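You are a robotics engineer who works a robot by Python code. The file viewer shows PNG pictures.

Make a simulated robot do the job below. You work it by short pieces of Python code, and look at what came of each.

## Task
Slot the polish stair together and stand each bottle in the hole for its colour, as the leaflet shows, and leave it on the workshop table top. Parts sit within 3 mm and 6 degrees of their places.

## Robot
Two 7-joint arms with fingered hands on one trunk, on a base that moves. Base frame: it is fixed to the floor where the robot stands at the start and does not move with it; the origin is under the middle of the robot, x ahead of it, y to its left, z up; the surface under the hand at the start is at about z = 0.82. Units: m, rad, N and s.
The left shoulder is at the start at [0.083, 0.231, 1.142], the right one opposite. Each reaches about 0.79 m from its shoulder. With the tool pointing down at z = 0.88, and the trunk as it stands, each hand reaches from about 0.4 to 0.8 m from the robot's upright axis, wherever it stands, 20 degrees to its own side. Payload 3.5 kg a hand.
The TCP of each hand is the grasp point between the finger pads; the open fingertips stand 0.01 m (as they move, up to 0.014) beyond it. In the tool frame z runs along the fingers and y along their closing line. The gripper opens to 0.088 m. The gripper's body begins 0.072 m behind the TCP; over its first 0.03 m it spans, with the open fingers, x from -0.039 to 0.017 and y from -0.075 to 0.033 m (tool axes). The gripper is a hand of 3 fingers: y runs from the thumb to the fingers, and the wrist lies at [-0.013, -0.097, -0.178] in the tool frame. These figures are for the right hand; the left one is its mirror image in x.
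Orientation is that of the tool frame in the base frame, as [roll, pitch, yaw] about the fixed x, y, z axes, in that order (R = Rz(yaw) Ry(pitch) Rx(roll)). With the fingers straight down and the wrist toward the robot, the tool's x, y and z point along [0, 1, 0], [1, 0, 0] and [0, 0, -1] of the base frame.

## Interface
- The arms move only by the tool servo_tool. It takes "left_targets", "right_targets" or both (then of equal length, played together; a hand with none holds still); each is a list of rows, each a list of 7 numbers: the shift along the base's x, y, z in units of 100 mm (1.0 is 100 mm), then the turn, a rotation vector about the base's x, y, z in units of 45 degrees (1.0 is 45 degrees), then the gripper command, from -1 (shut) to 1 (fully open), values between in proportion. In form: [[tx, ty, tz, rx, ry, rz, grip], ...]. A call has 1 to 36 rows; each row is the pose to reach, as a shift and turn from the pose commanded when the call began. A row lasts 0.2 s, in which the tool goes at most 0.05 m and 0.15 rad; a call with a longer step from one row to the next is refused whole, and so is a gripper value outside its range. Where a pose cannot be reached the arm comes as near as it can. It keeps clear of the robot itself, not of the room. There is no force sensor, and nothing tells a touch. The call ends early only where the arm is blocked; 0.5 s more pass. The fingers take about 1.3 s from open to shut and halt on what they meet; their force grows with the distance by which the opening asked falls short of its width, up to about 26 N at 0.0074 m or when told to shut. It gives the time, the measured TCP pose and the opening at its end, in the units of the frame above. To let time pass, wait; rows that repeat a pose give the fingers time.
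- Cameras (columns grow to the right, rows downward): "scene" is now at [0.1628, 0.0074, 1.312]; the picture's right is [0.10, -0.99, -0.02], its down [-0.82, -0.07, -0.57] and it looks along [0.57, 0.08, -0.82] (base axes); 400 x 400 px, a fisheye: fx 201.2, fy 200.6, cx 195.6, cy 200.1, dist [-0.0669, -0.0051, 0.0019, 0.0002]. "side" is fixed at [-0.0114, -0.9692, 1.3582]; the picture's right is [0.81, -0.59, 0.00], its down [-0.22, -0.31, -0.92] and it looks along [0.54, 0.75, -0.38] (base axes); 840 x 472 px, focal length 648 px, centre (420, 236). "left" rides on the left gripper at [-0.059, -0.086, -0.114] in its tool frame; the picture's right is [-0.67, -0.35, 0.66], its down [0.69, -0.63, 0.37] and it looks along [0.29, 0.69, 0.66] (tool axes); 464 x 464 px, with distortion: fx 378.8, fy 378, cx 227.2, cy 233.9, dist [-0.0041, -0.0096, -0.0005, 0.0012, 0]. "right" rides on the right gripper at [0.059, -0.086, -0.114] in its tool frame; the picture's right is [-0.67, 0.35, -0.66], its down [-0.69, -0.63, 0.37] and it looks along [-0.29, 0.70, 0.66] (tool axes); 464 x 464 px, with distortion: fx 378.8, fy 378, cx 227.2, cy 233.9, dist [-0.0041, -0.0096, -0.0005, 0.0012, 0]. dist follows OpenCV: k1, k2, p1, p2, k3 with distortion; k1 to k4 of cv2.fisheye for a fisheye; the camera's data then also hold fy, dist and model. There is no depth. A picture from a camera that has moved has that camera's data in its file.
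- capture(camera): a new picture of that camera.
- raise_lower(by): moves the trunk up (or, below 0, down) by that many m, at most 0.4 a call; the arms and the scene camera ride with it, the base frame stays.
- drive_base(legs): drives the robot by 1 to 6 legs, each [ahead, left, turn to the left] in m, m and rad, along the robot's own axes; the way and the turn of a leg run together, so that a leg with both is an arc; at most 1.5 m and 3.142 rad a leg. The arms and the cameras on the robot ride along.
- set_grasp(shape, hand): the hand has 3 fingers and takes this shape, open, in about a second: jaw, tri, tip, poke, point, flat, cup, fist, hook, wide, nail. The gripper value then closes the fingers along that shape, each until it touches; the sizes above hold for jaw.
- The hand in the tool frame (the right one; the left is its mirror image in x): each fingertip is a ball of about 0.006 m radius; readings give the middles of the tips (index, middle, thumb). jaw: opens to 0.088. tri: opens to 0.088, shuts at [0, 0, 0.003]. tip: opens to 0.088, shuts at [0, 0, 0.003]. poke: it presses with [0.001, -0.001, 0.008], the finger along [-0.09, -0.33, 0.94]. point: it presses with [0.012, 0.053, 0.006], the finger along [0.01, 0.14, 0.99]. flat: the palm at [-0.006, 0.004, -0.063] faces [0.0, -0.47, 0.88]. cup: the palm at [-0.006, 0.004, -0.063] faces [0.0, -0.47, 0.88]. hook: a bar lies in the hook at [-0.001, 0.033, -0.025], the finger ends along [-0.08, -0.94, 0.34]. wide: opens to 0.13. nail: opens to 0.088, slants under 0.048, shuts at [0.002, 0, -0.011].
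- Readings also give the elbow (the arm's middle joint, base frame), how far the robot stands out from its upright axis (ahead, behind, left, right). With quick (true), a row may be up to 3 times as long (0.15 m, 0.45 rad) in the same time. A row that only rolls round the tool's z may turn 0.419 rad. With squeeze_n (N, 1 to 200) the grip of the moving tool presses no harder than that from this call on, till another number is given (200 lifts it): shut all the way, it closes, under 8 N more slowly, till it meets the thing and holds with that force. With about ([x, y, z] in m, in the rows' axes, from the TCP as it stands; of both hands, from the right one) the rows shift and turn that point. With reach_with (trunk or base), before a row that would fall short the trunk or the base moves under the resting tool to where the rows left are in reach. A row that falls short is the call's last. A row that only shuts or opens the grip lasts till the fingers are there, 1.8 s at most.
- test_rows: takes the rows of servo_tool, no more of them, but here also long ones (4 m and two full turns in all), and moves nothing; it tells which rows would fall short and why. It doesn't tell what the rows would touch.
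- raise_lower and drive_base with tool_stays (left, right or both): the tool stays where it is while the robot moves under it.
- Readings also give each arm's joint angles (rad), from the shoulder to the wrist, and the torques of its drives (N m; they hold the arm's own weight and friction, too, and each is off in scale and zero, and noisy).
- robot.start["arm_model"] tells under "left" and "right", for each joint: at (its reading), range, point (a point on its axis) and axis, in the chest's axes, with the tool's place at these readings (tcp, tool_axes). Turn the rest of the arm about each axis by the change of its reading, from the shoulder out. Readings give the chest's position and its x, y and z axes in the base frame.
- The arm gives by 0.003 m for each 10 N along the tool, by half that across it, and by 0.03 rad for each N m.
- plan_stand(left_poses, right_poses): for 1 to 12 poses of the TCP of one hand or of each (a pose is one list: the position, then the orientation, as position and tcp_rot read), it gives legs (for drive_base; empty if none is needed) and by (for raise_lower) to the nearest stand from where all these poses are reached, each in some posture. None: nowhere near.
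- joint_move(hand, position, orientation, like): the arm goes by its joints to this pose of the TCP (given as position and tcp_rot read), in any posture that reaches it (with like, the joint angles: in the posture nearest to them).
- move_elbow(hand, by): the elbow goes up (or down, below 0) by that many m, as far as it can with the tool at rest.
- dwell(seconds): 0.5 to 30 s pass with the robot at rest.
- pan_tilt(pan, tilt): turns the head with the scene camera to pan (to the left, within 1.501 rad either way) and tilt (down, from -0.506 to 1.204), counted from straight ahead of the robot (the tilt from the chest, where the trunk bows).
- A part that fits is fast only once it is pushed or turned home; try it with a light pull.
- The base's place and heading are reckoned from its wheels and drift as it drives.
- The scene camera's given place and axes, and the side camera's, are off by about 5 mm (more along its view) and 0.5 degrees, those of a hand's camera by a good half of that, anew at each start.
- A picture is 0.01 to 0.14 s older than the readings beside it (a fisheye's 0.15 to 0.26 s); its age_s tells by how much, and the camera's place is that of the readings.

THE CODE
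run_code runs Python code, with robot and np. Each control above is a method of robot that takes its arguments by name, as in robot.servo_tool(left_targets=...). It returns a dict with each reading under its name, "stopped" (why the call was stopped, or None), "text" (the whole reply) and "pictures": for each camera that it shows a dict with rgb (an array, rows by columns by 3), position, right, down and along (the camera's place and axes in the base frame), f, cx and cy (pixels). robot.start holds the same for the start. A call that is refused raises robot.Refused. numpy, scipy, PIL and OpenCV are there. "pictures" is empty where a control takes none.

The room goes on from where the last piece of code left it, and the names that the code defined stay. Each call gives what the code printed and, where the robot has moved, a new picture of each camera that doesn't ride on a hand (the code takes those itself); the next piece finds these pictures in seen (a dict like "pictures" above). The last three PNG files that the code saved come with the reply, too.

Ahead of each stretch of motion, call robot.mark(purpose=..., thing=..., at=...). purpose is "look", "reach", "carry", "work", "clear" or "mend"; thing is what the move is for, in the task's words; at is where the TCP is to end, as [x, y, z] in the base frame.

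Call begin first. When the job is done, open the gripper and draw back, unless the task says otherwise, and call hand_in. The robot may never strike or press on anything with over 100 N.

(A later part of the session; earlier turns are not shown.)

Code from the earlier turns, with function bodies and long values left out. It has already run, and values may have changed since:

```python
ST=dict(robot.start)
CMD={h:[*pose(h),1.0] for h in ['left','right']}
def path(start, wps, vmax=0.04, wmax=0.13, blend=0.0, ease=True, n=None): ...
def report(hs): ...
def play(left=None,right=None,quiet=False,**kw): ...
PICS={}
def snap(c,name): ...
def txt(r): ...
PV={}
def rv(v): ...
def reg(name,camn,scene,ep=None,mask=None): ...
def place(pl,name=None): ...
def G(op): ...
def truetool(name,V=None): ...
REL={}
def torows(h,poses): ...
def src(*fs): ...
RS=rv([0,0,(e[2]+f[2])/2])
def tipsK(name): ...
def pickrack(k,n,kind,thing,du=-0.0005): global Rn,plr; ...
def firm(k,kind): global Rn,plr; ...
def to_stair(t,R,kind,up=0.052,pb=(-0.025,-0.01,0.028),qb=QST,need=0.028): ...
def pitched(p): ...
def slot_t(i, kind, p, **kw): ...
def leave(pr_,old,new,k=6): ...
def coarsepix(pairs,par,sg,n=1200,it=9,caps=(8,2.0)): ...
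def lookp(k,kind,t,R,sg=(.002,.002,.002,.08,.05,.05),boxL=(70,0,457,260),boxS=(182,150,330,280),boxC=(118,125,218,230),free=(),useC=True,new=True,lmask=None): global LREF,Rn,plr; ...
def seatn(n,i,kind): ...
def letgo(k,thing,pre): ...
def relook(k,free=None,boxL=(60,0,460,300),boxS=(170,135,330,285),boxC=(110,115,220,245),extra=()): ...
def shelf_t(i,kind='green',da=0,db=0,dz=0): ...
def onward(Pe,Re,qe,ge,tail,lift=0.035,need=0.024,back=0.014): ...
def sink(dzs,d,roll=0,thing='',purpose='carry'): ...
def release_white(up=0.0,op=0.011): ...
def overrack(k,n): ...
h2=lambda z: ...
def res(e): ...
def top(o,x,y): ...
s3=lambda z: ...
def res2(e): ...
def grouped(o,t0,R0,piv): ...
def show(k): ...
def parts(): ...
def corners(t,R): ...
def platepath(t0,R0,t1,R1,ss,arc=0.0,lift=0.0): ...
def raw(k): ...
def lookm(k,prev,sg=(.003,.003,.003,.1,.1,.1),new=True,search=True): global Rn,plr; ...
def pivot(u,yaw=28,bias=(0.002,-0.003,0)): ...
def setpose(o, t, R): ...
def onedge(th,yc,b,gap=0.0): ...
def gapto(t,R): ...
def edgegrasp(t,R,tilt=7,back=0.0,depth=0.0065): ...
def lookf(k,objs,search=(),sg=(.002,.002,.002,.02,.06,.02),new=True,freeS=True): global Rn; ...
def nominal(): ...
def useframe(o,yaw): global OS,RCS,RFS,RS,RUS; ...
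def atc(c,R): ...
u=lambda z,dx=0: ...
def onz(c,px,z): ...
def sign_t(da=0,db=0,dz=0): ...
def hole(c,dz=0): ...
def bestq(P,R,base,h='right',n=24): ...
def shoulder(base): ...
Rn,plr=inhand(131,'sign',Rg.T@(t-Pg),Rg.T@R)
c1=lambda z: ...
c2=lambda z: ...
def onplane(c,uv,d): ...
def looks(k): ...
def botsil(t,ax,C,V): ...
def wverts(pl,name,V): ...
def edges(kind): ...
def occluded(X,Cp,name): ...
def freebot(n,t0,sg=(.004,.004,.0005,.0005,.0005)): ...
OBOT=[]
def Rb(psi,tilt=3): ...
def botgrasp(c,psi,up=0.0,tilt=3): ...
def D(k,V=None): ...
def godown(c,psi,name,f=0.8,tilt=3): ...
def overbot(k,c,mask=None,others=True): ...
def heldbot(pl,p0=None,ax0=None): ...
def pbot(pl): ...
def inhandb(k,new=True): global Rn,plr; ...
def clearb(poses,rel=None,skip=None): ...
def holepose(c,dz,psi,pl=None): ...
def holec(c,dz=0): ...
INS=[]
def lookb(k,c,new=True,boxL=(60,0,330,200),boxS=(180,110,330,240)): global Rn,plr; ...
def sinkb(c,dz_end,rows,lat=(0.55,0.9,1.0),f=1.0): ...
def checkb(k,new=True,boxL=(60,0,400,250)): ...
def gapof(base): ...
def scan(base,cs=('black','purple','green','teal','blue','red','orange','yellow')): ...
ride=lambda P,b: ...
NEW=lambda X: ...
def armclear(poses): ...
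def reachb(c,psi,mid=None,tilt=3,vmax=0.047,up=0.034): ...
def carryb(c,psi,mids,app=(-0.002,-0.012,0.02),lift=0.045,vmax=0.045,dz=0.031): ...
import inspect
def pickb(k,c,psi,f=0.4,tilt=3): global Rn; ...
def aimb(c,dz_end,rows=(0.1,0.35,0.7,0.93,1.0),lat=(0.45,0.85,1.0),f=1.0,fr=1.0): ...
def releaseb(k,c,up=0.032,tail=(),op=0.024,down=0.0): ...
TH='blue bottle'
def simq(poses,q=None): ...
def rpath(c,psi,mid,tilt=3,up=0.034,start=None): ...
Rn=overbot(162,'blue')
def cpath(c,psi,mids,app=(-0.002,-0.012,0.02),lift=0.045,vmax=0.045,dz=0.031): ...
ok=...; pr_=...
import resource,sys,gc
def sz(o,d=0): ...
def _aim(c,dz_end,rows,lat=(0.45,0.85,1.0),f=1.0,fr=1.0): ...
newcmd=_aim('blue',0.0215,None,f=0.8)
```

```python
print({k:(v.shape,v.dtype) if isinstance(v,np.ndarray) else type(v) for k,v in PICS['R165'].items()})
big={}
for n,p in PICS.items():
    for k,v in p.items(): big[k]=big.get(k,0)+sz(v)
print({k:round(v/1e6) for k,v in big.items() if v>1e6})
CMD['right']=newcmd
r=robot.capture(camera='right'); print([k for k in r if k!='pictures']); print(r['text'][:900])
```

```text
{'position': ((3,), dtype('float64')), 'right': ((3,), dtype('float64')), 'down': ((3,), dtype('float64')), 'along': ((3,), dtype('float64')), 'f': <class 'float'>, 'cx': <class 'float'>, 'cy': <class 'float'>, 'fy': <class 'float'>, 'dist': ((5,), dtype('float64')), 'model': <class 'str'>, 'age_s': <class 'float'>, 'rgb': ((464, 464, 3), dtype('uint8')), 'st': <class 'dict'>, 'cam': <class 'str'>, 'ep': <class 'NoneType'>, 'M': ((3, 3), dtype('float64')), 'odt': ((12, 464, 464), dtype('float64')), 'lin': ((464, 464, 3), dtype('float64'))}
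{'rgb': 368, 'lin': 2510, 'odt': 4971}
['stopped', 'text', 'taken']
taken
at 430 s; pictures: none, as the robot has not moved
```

```python
import re
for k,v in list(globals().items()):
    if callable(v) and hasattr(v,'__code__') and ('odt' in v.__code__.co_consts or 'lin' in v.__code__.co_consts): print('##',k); 
def tidy(keep=()):
    for n,p in PICS.items():
        if n not in keep: p.pop('odt',None); p.pop('lin',None)
    gc.collect()
fs=[v for k,v in list(globals().items()) if callable(v) and hasattr(v,'__code__') and ('odt' in v.__code__.co_consts or 'lin' in v.__code__.co_consts)]
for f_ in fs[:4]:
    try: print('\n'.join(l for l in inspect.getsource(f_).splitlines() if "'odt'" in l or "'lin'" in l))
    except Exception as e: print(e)
tidy(('R165',))
print(round(sz(PICS)/1e6))
r=robot.dwell(seconds=0.5); ST.update(r); report(['right'])
```

```text
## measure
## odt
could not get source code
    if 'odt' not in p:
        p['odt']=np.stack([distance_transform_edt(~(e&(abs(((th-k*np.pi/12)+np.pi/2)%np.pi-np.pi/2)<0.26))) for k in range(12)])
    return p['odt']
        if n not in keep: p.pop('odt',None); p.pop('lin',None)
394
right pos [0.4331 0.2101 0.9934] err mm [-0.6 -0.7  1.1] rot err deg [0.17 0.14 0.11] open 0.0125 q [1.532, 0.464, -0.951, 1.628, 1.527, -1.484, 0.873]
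at 431 s; pictures: scene, side
```

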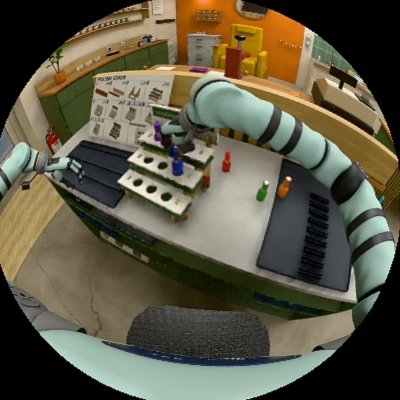

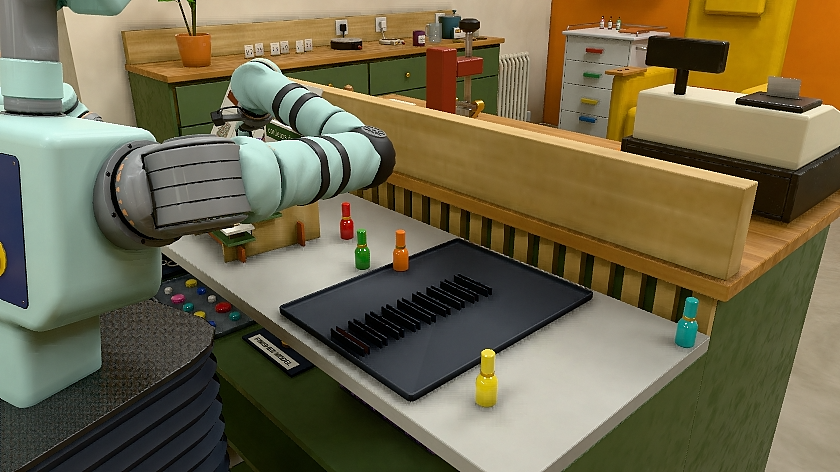

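```python
def aimb(c,dz_end,rows=(0.1,0.35,0.7,0.93,1.0),lat=(0.45,0.85,1.0),f=1.0,fr=1.0):
    t,R=place(plr,Rn); off=t-holec(c); P0,R0_,g=CMD['right']; Pt,Rt=truetool(Rn)
    v=np.cross(R[:,2],[0,0,1.]); v=v/np.linalg.norm(v)*np.arcsin(np.linalg.norm(v))*fr; out=[]
    for i,s in enumerate(rows):
        l=lat[i] if i<len(lat) else 1; dR=rv(v*l); tb=t-f*l*np.r_[off[:2],0]-[0,0,(off[2]-dz_end)*s]
        out.append((tb+dR@(Pt-t)+(P0-Pt),dR@R0_,g))
    out+=[out[-1]]; print('tcp shift',((out[-1][0]-P0)*1e3).round(1)); clearb(out,REL[plr](PV))
    robot.mark(purpose='carry',thing=TH,at=[float(x) for x in out[-1][0]]); play(right=out)
lookb(166,'blue',boxL=(160,0,320,120))
```

```text
R166 n 33 med px 0.24 in1 0.97 pic mm [-0.5 -0.3  0. ] deg [ 0.06 -0.06  0.06]
L166 n 1226 med px 0.19 in1 0.94 pic mm [ 0.15  0.25 -1.06] deg [ 0.05 -0.11  0.16]
search 0.26
R166 n 1140 med px 0.22 in1 0.96 pic mm [-1.9  -0.49  0.66] deg [ 0.02 -0.1  -0.01]
L166 n 1229 med px 0.19 in1 0.95 pic mm [ 0.2   0.22 -1.12] deg [ 0.06 -0.1   0.17]
pinch point in tool mm [-4.6  1.4 -0.6] bottom [-1.  -1.5 66.8] lean x,y deg [-3.   2.4] open 0.0125 [[0.0047, 0.0091, 0.0015], [-0.0089, 0.0125, 0.0026], [0.001, -0.0121, 0.0013]]
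BOTTOM off (a,b,h) [ 0.22  0.37 22.75] lean (a,b) deg [ 0.9  -0.28] cmd-true [ 0.4  0.9 -0.4] elbow [0.4639, -0.1717, 1.0919]
at 431 s; pictures: a.png
```

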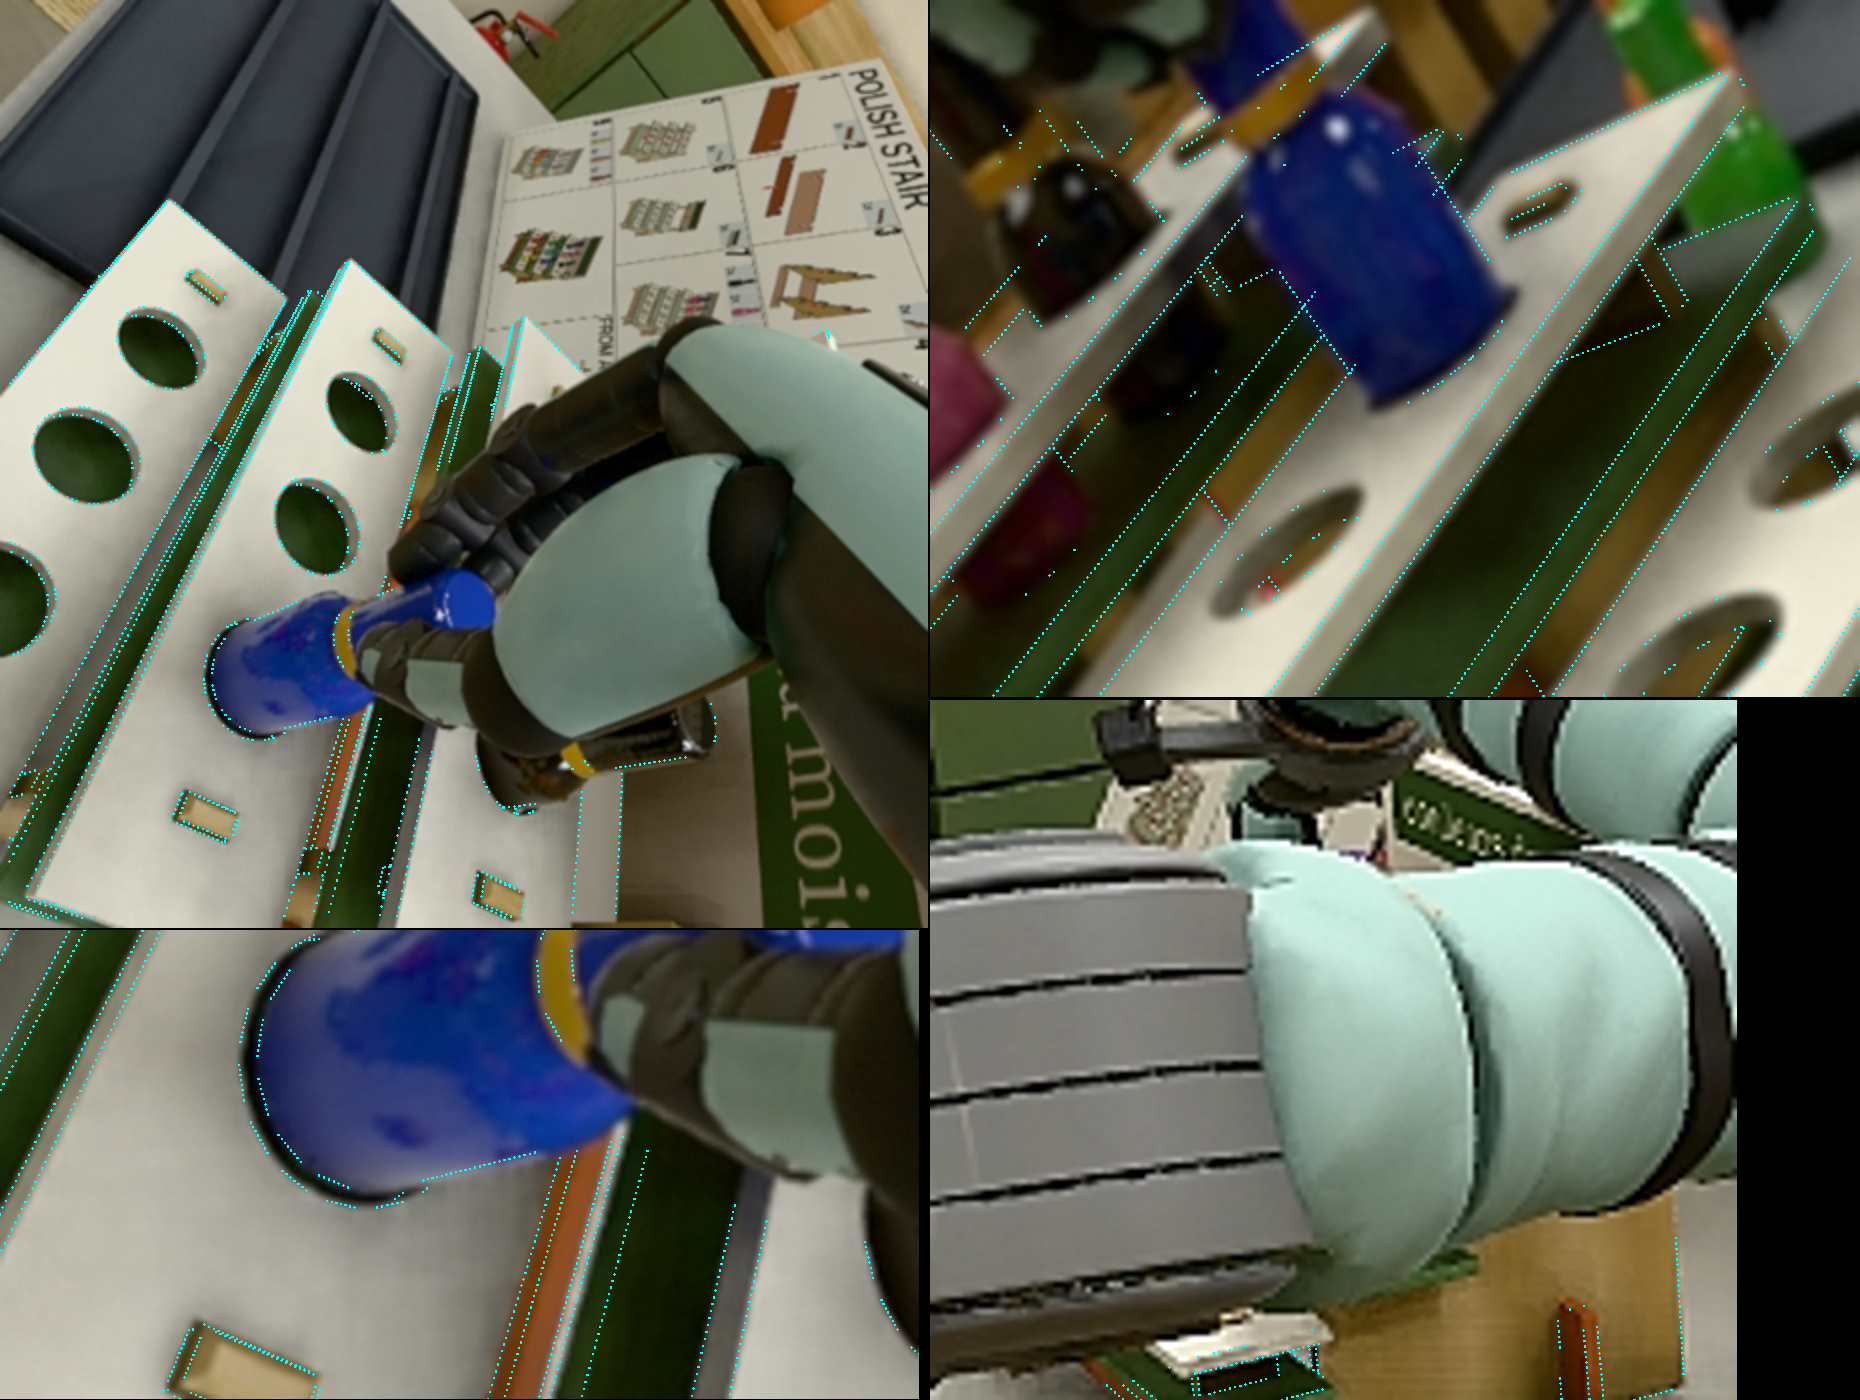

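```python
sinkb('blue',0.0005,(0.12,0.38,0.7,0.92,1.0),f=0.0)
lookb(167,'blue',boxL=(160,0,320,120))
```

```text
right pos [0.4317 0.2105 0.9709] err mm [-2.  -0.3  0.9] rot err deg [0.17 0.14 0.11] open 0.0125 q [1.489, 0.452, -0.97, 1.63, 1.471, -1.449, 0.859]
t 432.1
R167 n 21 med px 0.33 in1 0.81 pic mm [-0.5 -0.3  0. ] deg [ 0.06 -0.06  0.06]
L167 n 1188 med px 0.19 in1 0.94 pic mm [ 0.19  0.31 -1.05] deg [ 0.04 -0.1   0.16]
search 0.28
R167 n 1188 med px 0.22 in1 0.95 pic mm [-1.35 -0.22  0.95] deg [-0.02 -0.12 -0.06]
L167 n 1189 med px 0.19 in1 0.95 pic mm [ 0.17  0.31 -1.07] deg [ 0.04 -0.11  0.16]
pinch point in tool mm [-4.6  0.9 -2.4] bottom [ 2.1 -5.7 64.5] lean x,y deg [-5.7  5.6] open 0.0125 [[0.0047, 0.0091, 0.0015], [-0.0089, 0.0125, 0.0026], [0.001, -0.0121, 0.0013]]
BOTTOM off (a,b,h) [-3.83 -2.08  1.81] lean (a,b) deg [4.05 2.27] cmd-true [ 0.6 -0.2  0.3] elbow [0.465, -0.1717, 1.0741]
at 432 s; pictures: scene, side, a.png
```

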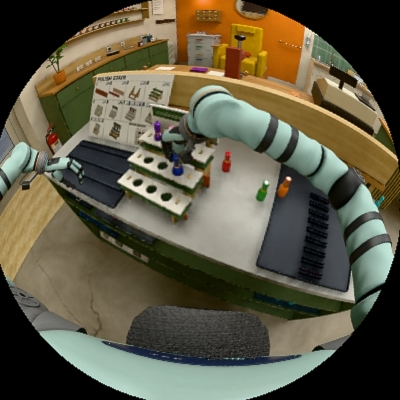

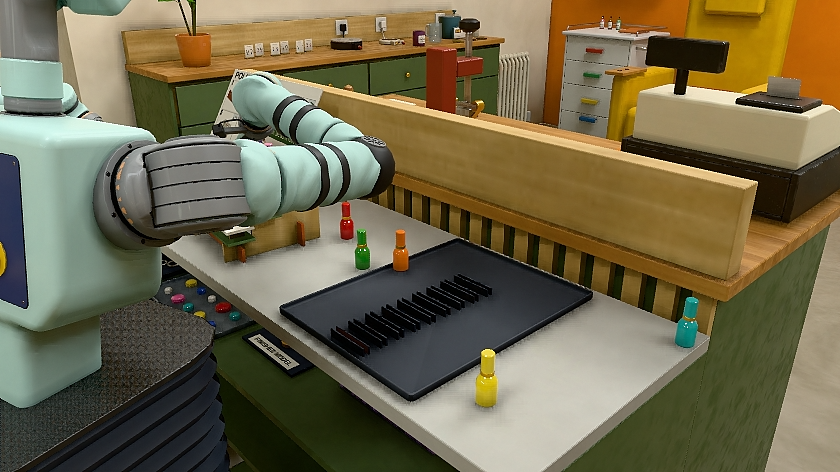

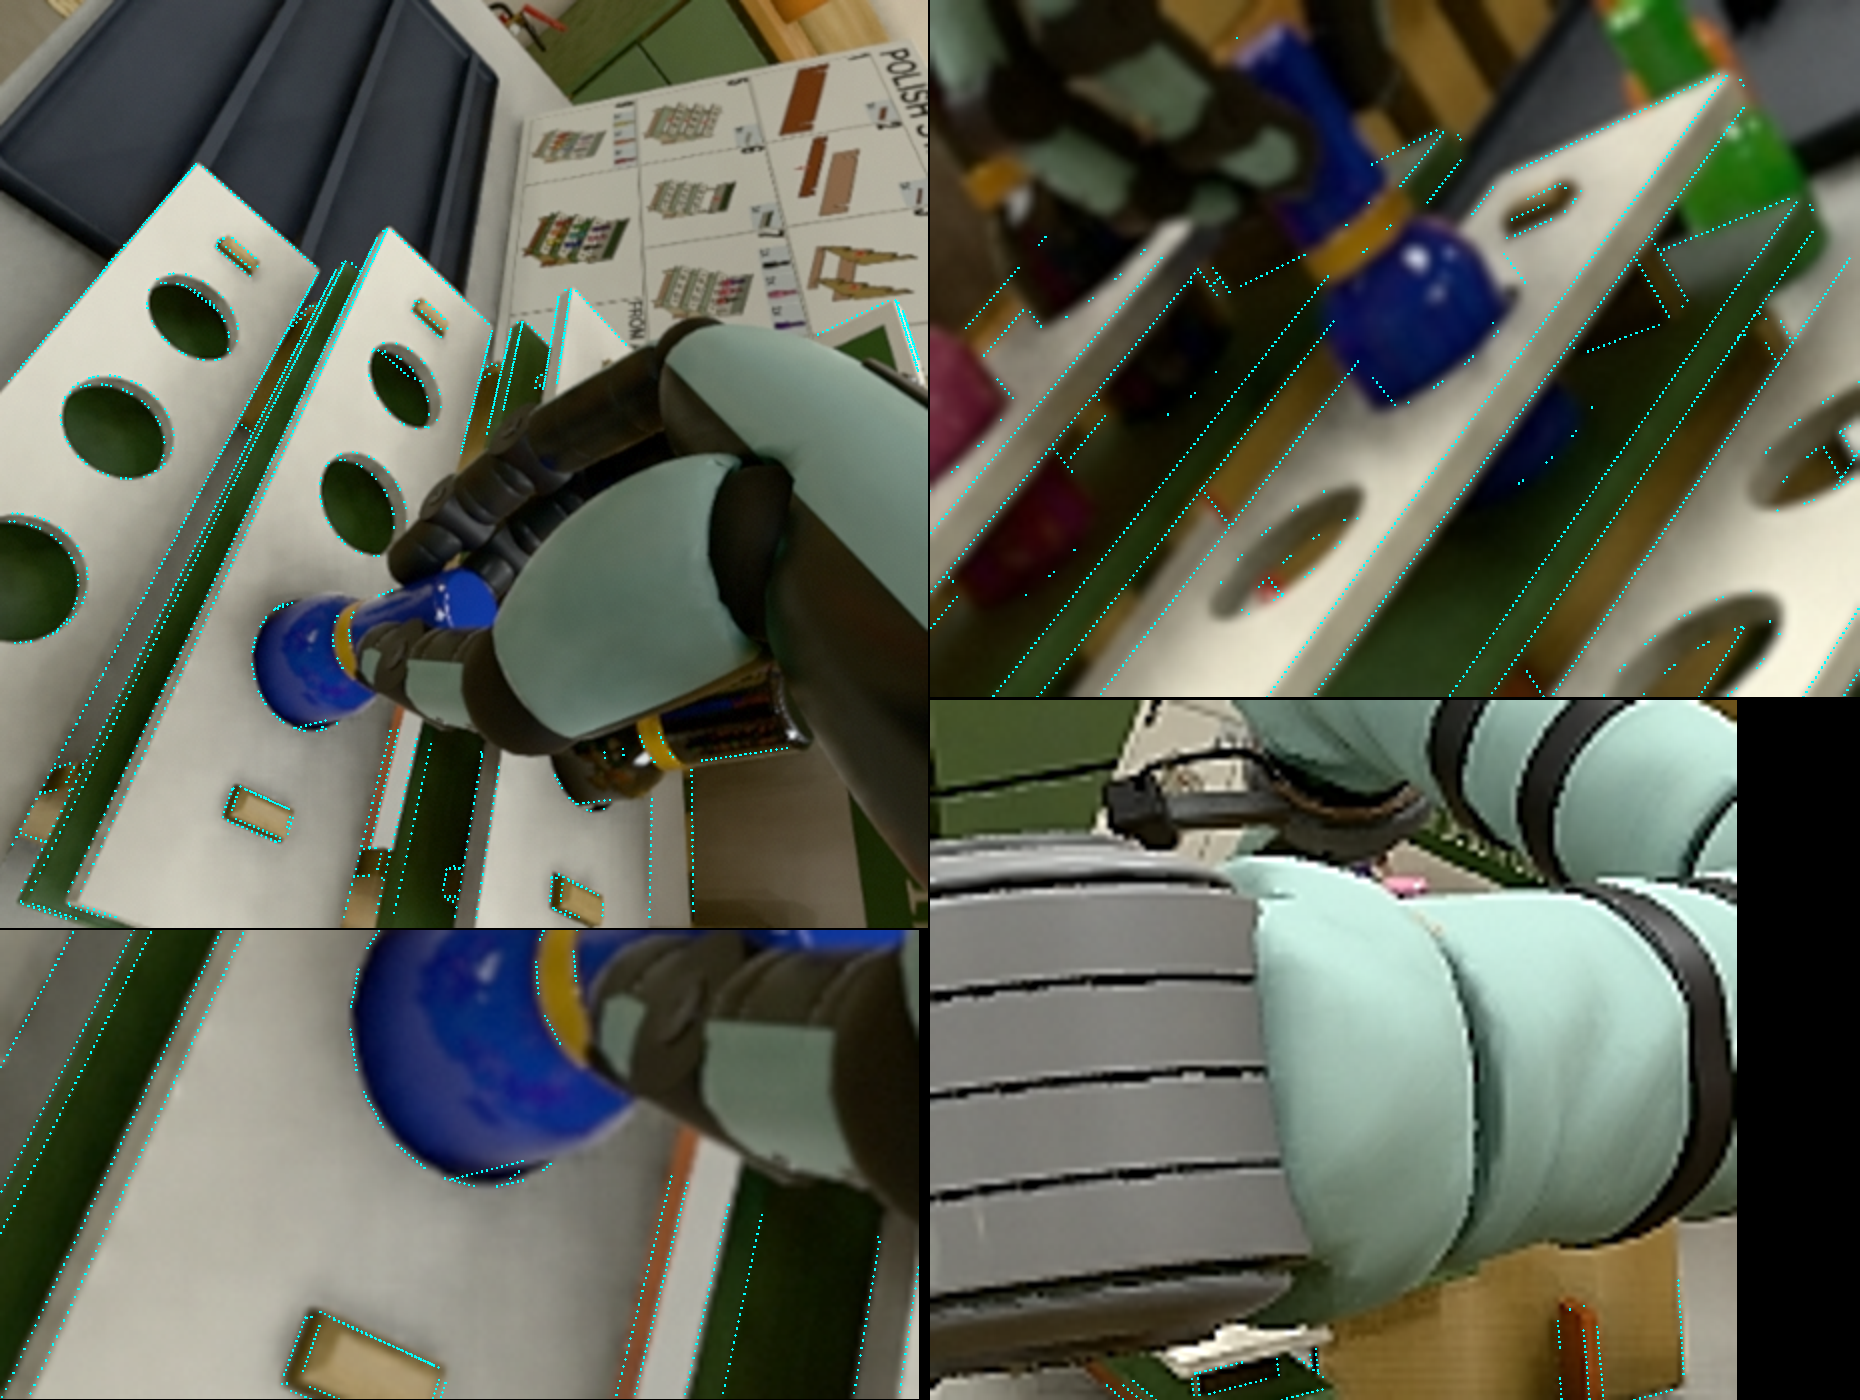

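```python
def releaseb(k,c,up=0.032,tail=(),op=0.024,down=0.0):
    P0,R0_,_=CMD['right']; g=G(op); P1=P0-[0,0,down]
    pr_=([(P1,R0_,-1.0)] if down>0 else [])+[(P1,R0_,g)]+path((P1,R0_,g),[(P1+[0,0,up],R0_,g,0.012)]+list(tail),blend=0.7)
    freebot('I:'+c,holec(c),(.002,.002,.002,.02,.02)); clearb(pr_)
    robot.mark(purpose='clear',thing=TH,at=[float(x) for x in pr_[-1][0]]); play(right=pr_+[pr_[-1]])
    INS.append('I:'+c); OBOT.append('I:'+c); tidy(); checkb(k)
P0,R0_,_=CMD['right']
releaseb(168,'blue',tail=[(P0+RS@[-0.004,-0.016,0.046],R0_,G(0.024),0.025)])
TH='teal bottle'
for psi in (-30,-20,-10,0,10):
  for tilt in (3,):
    for nm,mid in (('a',[((0.45,0.10,1.025),0.1),((0.60,-0.08,1.0),0.35),((0.77,-0.42,0.975),0.88)]),('b',[((0.45,0.10,1.025),0.02),((0.60,-0.08,1.0),0.2),((0.77,-0.42,0.975),0.8)])):
        p_=rpath('teal',psi,mid,tilt=tilt); Q_,E_=simq(p_); print(psi,tilt,nm,len(p_),Q_[-1].round(2),'elb',E_[-1].round(2),'max j2 %.2f min j4 %.2f j6 %.2f'%(Q_[:,1].max(),Q_[:,3].min(),Q_[:,5].max()),'maxstep %.2f'%np.abs(np.diff(Q_,axis=0)).max())
```

```text
16hs:w3 17hs:w3 21hs:w3 25h:pink 30h:pink 39hblack 40hblack
right pos [0.4308 0.1953 1.0158] err mm [ 0.7  0.6 -0.2] rot err deg [0.17 0.14 0.11] open 0.0233 q [1.564, 0.52, -0.935, 1.695, 1.592, -1.524, 0.918]
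t 435.0
R168 n 1179 med px 0.23 in1 0.93 pic mm [-1.95  0.54  0.49] deg [ 0.01 -0.11 -0.09]
L168 n 1190 med px 0.19 in1 0.94 pic mm [ 0.21  0.29 -1.16] deg [ 0.06 -0.1   0.16]
R168 n 1192 med px 0.23 in1 0.94 pic mm [-1.89  0.6   0.48] deg [ 0.   -0.09 -0.09]
L168 n 1268 med px 0.20 in1 0.94 pic mm [ 0.28  0.3  -1.19] deg [ 0.06 -0.09  0.16]
I:pink [-0.8  0.2  0.5] [ 0.5 -0.1]
I:black [ 1.1  0.4 -0. ] [0.1 0.3]
I:purple [-0.4  0.5  0.1] [-0.1  0.1]
I:blue [ 0.1  1.  -0.2] [0.2 0.6]
-30 3 a 23 [ 0.98  1.31 -0.75  0.66  1.38 -1.04  0.93] elb [ 0.43 -0.44  1.09] max j2 1.65 min j4 0.66 j6 -1.04 maxstep 0.21
-30 3 b 23 [ 0.95  1.29 -0.66  0.65  1.32 -1.07  0.92] elb [ 0.43 -0.44  1.08] max j2 1.64 min j4 0.65 j6 -1.07 maxstep 0.19
-20 3 a 23 [ 0.93  1.32 -0.68  0.64  1.49 -0.97  0.64] elb [ 0.43 -0.45  1.08] max j2 1.66 min j4 0.64 j6 -0.97 maxstep 0.21
-20 3 b 23 [ 0.91  1.3  -0.6   0.64  1.44 -1.    0.63] elb [ 0.43 -0.45  1.08] max j2 1.63 min j4 0.64 j6 -1.00 maxstep 0.19
-10 3 a 23 [ 0.93  1.3  -0.6   0.56  1.63 -0.95  0.29] elb [ 0.43 -0.45  1.08] max j2 1.66 min j4 0.56 j6 -0.95 maxstep 0.21
-10 3 b 23 [ 0.91  1.28 -0.54  0.56  1.59 -0.97  0.29] elb [ 0.43 -0.45  1.08] max j2 1.62 min j4 0.56 j6 -0.97 maxstep 0.20
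0 3 a 23 [ 1.01  1.23 -0.52  0.34  1.78 -1.01 -0.12] elb [ 0.44 -0.43  1.08] max j2 1.64 min j4 0.34 j6 -1.01 maxstep 0.25
0 3 b 23 [ 1.01  1.23 -0.47  0.34  1.74 -1.02 -0.12] elb [ 0.44 -0.43  1.08] max j2 1.60 min j4 0.34 j6 -1.02 maxstep 0.23
10 3 a 23 [ 0.97  1.21 -0.27  0.34  1.74 -1.12 -0.33] elb [ 0.44 -0.43  1.08] max j2 1.62 min j4 0.28 j6 -1.07 maxstep 0.37
10 3 b 23 [ 0.97  1.21 -0.24  0.34  1.71 -1.13 -0.33] elb [ 0.44 -0.43  1.08] max j2 1.57 min j4 0.28 j6 -1.13 maxstep 0.37
at 435 s; pictures: scene, side, a.png
```

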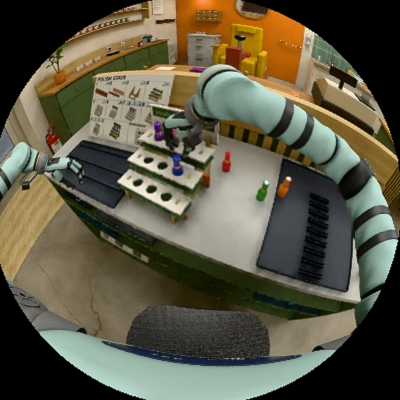

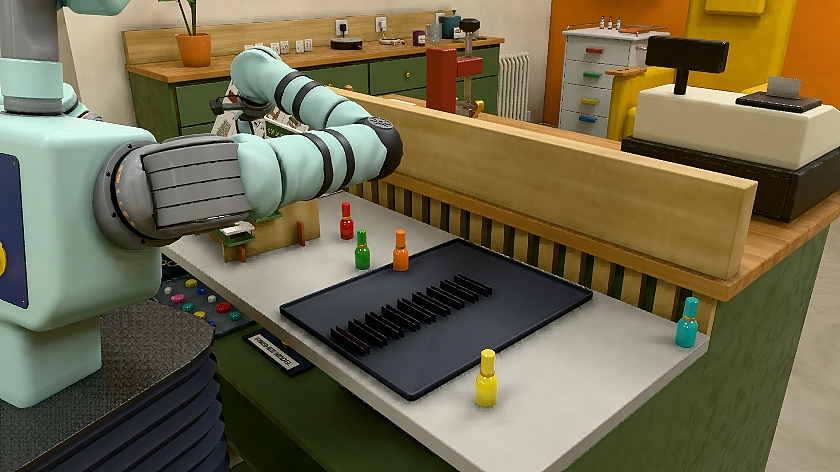

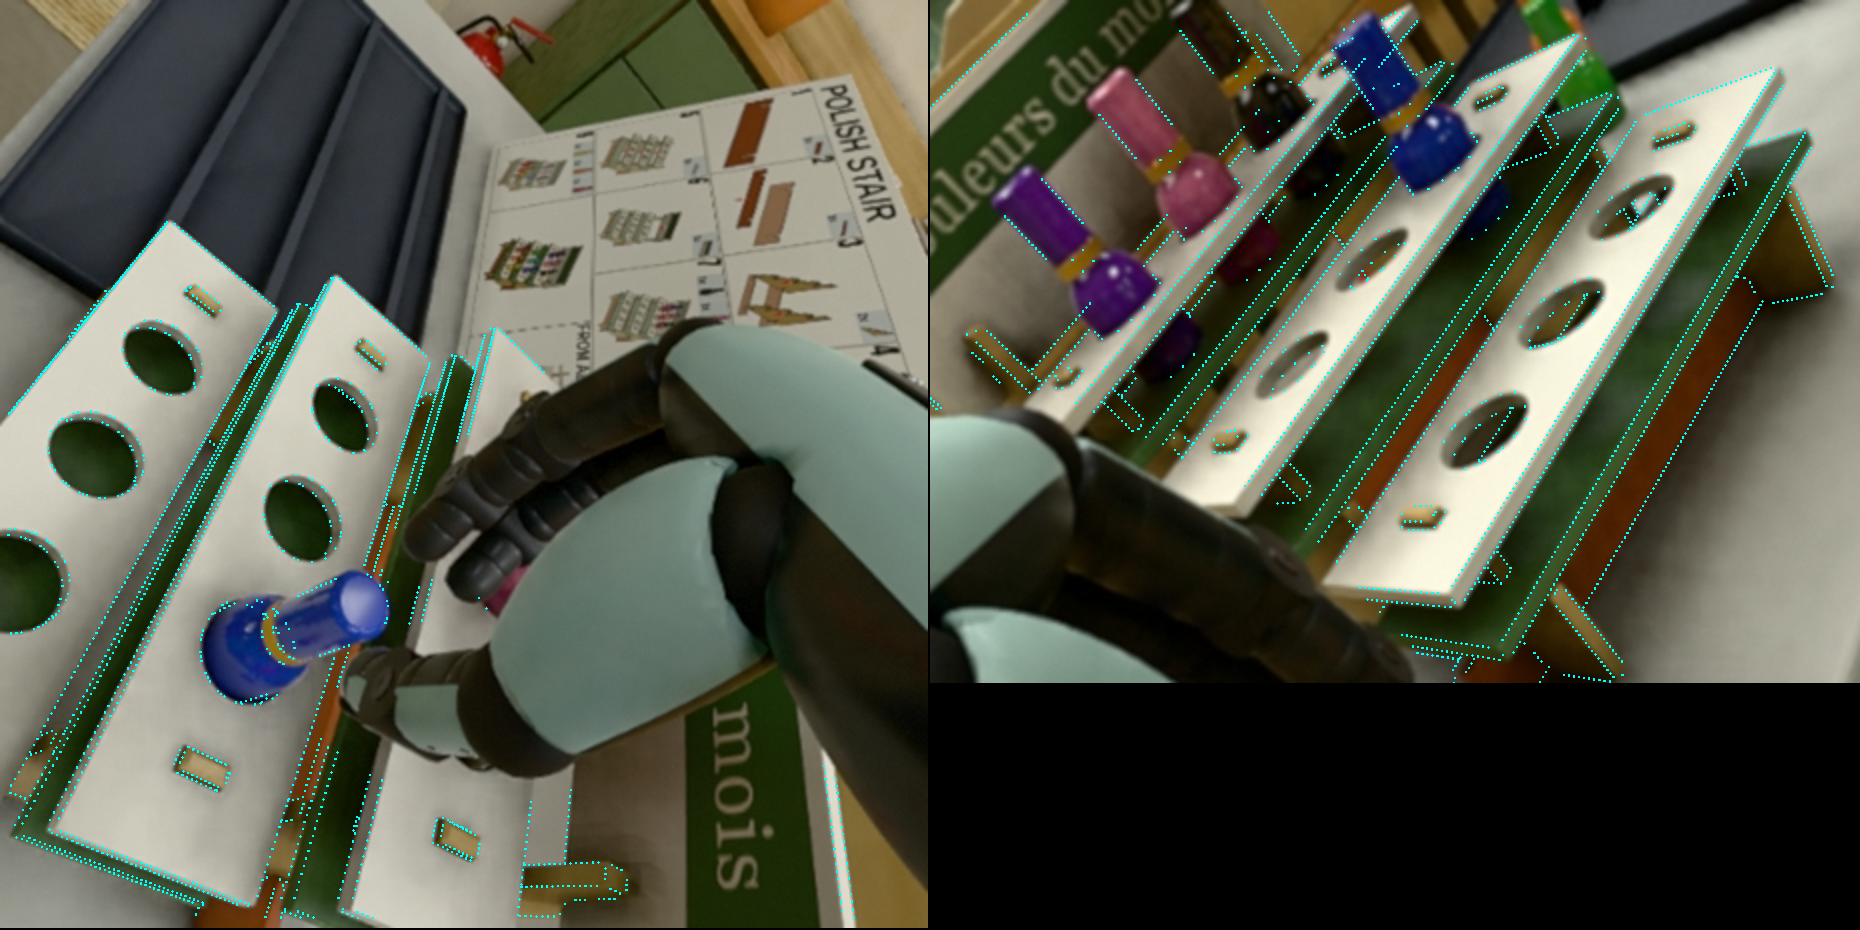

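```python
pr_,ok=reachb('teal',-22,[((0.452,0.095,1.022),0.04),((0.60,-0.09,1.0),0.26),((0.765,-0.42,0.975),0.84)])
Pg,Rg=botgrasp('teal',-22); r=robot.test_rows(right_targets=torows('right',pr_+[(Pg-[0,0,0.003],Rg,0)])); print(txt(r)); clearb([(Pg,Rg,G(0.034))],skip='B:teal')
assert ok and 'every row' in r['text']
robot.mark(purpose='reach',thing=TH,at=[float(x) for x in Pg])
play(right=pr_)
Rn=overbot(169,'teal')
```

```text
30h:blue 44hblack 52h:sign 58h:sign 81h:sign 103hgreen 97hrange 90hrange 96hrange 121hrange 128hwall 113hwall 98hwall 84hwall 69hwall 54hwall 40hwall 27hwall 19hwall 17hwall 17hwall 17hwall
every row is in reach 22
    [1.55, 0.56, -0.93, 1.73, 1.61, -1.53, 0.92] [0.48, -0.19, 1.1] 0.0
    [1.24, 1.15, -0.73, 2.03, 1.69, -1.46, 0.89] [0.46, -0.38, 1.1] 0.0
    [0.87, 1.56, -0.55, 1.87, 1.65, -1.2, 0.82] [0.39, -0.49, 1.14] 0.0
    [0.78, 1.62, -0.58, 1.36, 1.59, -1.14, 0.9] [0.38, -0.5, 1.14] 0.0
    [0.96, 1.35, -0.62, 0.68, 1.45, -1.08, 0.72] [0.43, -0.45, 1.1] 0.0
    [0.96, 1.35, -0.62, 0.68, 1.45, -1.08, 0.72] [0.43, -0.45, 1.1] 0.0
every row is in reach
17hwall
right pos [ 0.8121 -0.5235  0.9212] err mm [-0.4 -0.1 -1.5] rot err deg [-0.27  0.09  0.18] open 0.0329 q [0.918, 1.377, -0.607, 0.752, 1.445, -1.093, 0.764]
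t 440.3
R169 n 50 med px 0.36 in1 0.86 pic mm [0.16 0.02 0.5 ] deg [-0.05 -0.01 -0.04]
R169 n 50 med px 0.28 in1 0.90 pic mm [-0.38  0.23  0.41] deg [-0.02  0.02 -0.04]
bottle in tool [-0.6 -0.9 31.7] cmd-true [0.9 0.1 2. ] moved [-0.6  0.7  0.2] [[0.0046, 0.0223, 0.0032], [-0.0111, 0.0227, 0.0022], [0.0002, -0.0232, 0.0018]] elbow [0.4223, -0.4627, 1.0951]
at 440 s; pictures: scene, side, a.png
```

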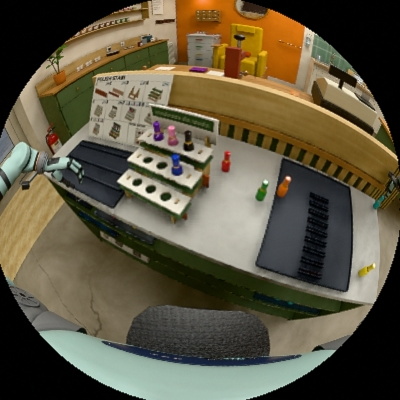

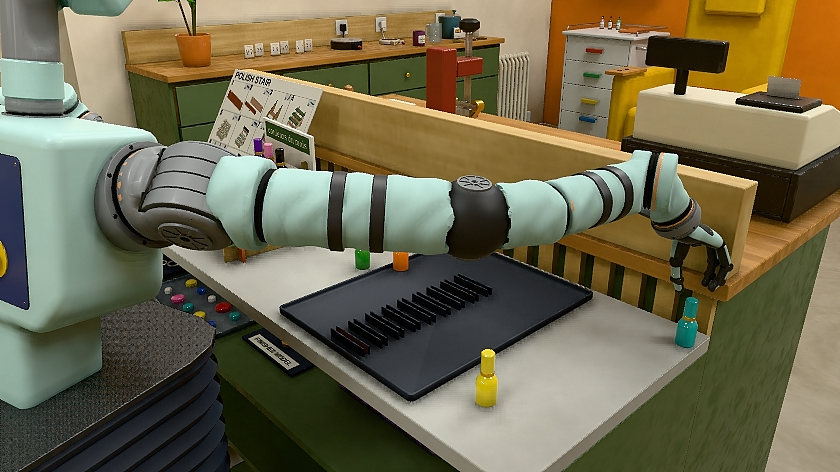

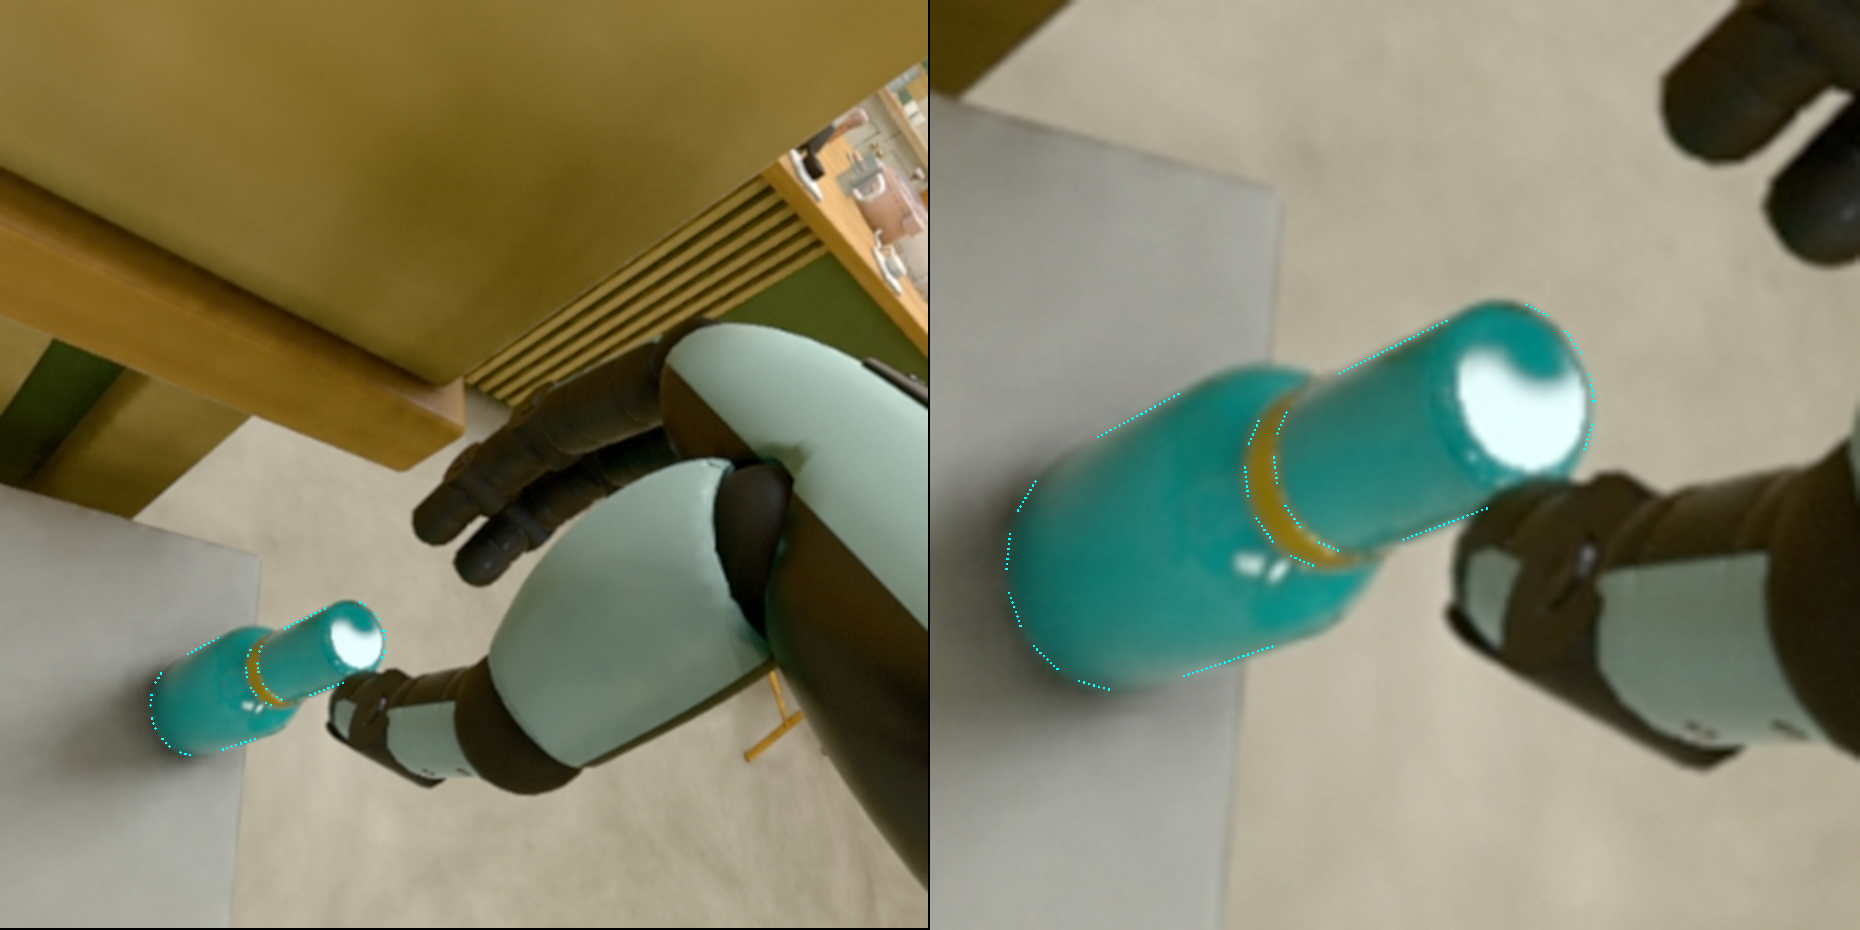

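```python
if pickb(170,'teal',-22,f=0.5):
    print(holec('teal'))
    pr_,ok=carryb('teal',80,[((0.76,-0.43,0.97),0.14),((0.595,-0.10,1.01),0.7),((-0.045,-0.17,0.036),0.94,'rel'),((-0.048,-0.02,0.032),1.0,'rel')],app=(-0.006,0.0,0.02))
    Q_,E_=simq(pr_); print('maxstep',np.abs(np.diff(Q_,axis=0)).max(),Q_[-1].round(2),E_[:,2].min())
```

```text
right pos [ 0.8113 -0.522   0.8879] err mm [-1.1  0.6 -2. ] rot err deg [-0.22  0.07  0.18] open 0.0329 q [0.881, 1.333, -0.613, 0.724, 1.415, -1.019, 0.75]
t 441.6
R170 n 53 med px 0.41 in1 0.89 pic mm [-0.5  -0.07  0.42] deg [ 0.01  0.07 -0.02]
R170 n 54 med px 0.44 in1 0.96 pic mm [-0.47  0.26  0.5 ] deg [ 0.01  0.07 -0.03]
bottle in tool [-1.2  1.1 -0.7] cmd-true [1.1 0.3 1.7] moved [-0.9  0.6  0.2] [[0.0046, 0.0223, 0.0032], [-0.0111, 0.0227, 0.0022], [0.0002, -0.0232, 0.0018]] elbow [0.4246, -0.4626, 1.084]
right pos [ 0.8115 -0.5219  0.8879] err mm [-0.9  0.7 -2. ] rot err deg [-0.14  0.1   0.35] open 0.0129 q [0.881, 1.333, -0.613, 0.724, 1.415, -1.019, 0.75]
t 443.7
coarse 0.2
R171 n 43 med px 0.37 in1 0.91 pic mm [0. 0. 0.] deg [0. 0. 0.]
pinch point in tool mm [-2.6  1.2  1.9] bottom [-2.1 -1.4 69.3] lean x,y deg [-0.5  2.2] open 0.0129 [[0.0056, 0.0114, 0.0032], [-0.0099, 0.0114, 0.0035], [-0.0008, -0.0135, 0.0024]]
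sd [0.0003 0.0004 0.0005 0.0043 0.0034]
[0.4358 0.2604 0.9032]
6ptable 21hwall 26hwall 38hwall 53hwall 68hwall 82hwall 92ptable 96ptable 101ptable 106ptable 95prange 58prange 42prange 51prange 57pgreen 72pgreen 101pgreen 87ps:w2 60ps:w2 43ps:w2 33p:blue 21p:blue 22p:blue 21p:blue 11ps:w2 8ps:w2 8ps:w2
every row is in reach 28 [0.433  0.2595 1.0035]
    [0.91, 1.33, -0.61, 0.7, 1.42, -1.03, 0.74] [0.42, -0.46, 1.09] 0.0
    [0.69, 1.69, -0.5, 1.69, 1.61, -1.12, 0.94] [0.37, -0.52, 1.16] 0.0
    [1.14, 1.27, -0.63, 2.08, 1.72, -1.49, 0.97] [0.45, -0.42, 1.11] 0.0
    [1.6, 0.53, -0.92, 1.83, 1.64, -1.64, 1.15] [0.47, -0.18, 1.12] 0.0
    [1.59, 0.29, -0.91, 1.36, 1.52, -1.47, 0.77] [0.44, -0.12, 1.09] 0.0
maxstep 0.21521055863099225 [ 1.59  0.29 -0.91  1.36  1.52 -1.47  0.77] 1.0857251197906936
at 444 s; pictures: scene, side, a.png
```

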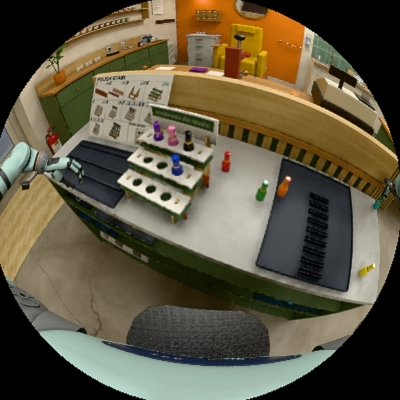

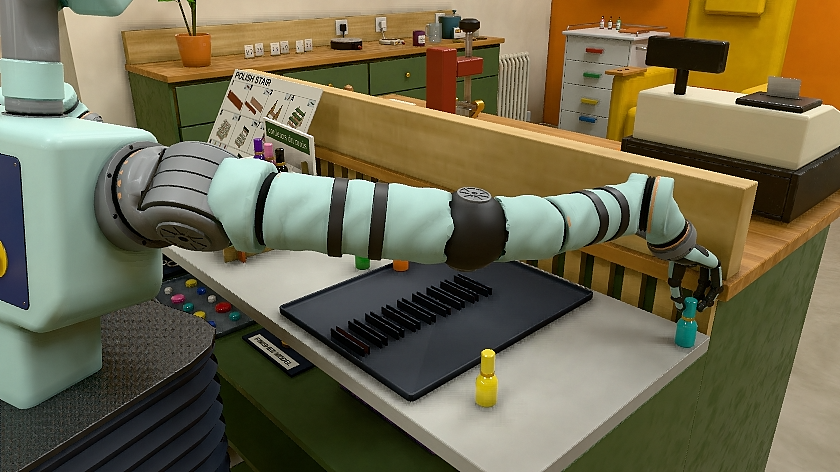

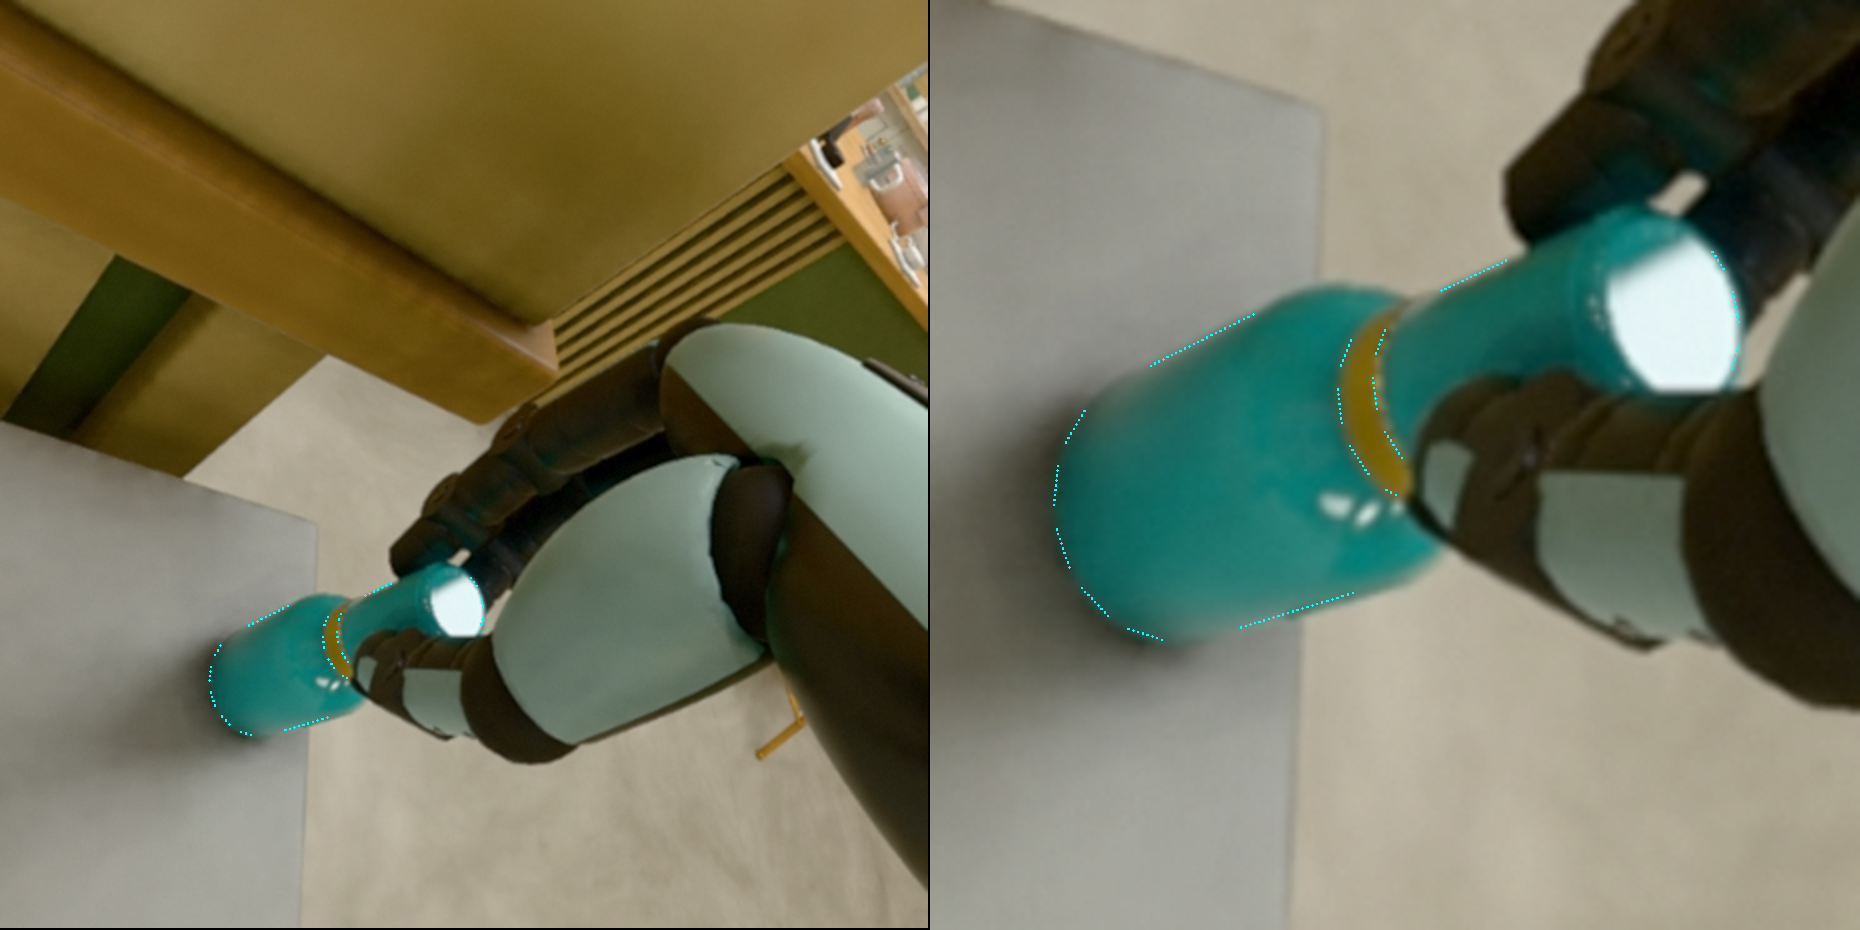

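```python
assert ok
robot.mark(purpose='carry',thing=TH,at=[float(x) for x in pr_[-1][0]])
play(right=pr_); OBOT.remove('B:teal')
lookb(172,'teal',boxL=(130,15,290,135))
```

```text
right pos [0.4314 0.2605 1.0025] err mm [-1.6  1.  -1. ] rot err deg [ 0.04 -0.3   0.17] open 0.0128 q [1.604, 0.311, -0.925, 1.381, 1.534, -1.464, 0.782]
t 450.4
R172 n 36 med px 0.27 in1 0.86 pic mm [-0.5 -0.3  0. ] deg [ 0.06 -0.06  0.06]
L172 n 1157 med px 0.22 in1 0.93 pic mm [ 0.23  0.34 -0.97] deg [ 0.02 -0.09  0.14]
search 0.3
R172 n 961 med px 0.24 in1 0.97 pic mm [-0.29  0.27  0.42] deg [ 0.05 -0.18 -0.05]
L172 n 1172 med px 0.21 in1 0.95 pic mm [ 0.21  0.31 -1.04] deg [ 0.04 -0.09  0.15]
pinch point in tool mm [-2.9  1.  -0.2] bottom [-2.8 -3.7 67.1] lean x,y deg [-0.1  4. ] open 0.0128 [[0.0055, 0.0082, 0.0025], [-0.0084, 0.0117, 0.0034], [0.0002, -0.0121, 0.0024]]
BOTTOM off (a,b,h) [ 0.25 -2.53 32.45] lean (a,b) deg [-0.25  1.79] cmd-true [0.3 0.1 0.6] elbow [0.4476, -0.1231, 1.0996]
at 450 s; pictures: scene, side, a.png
```

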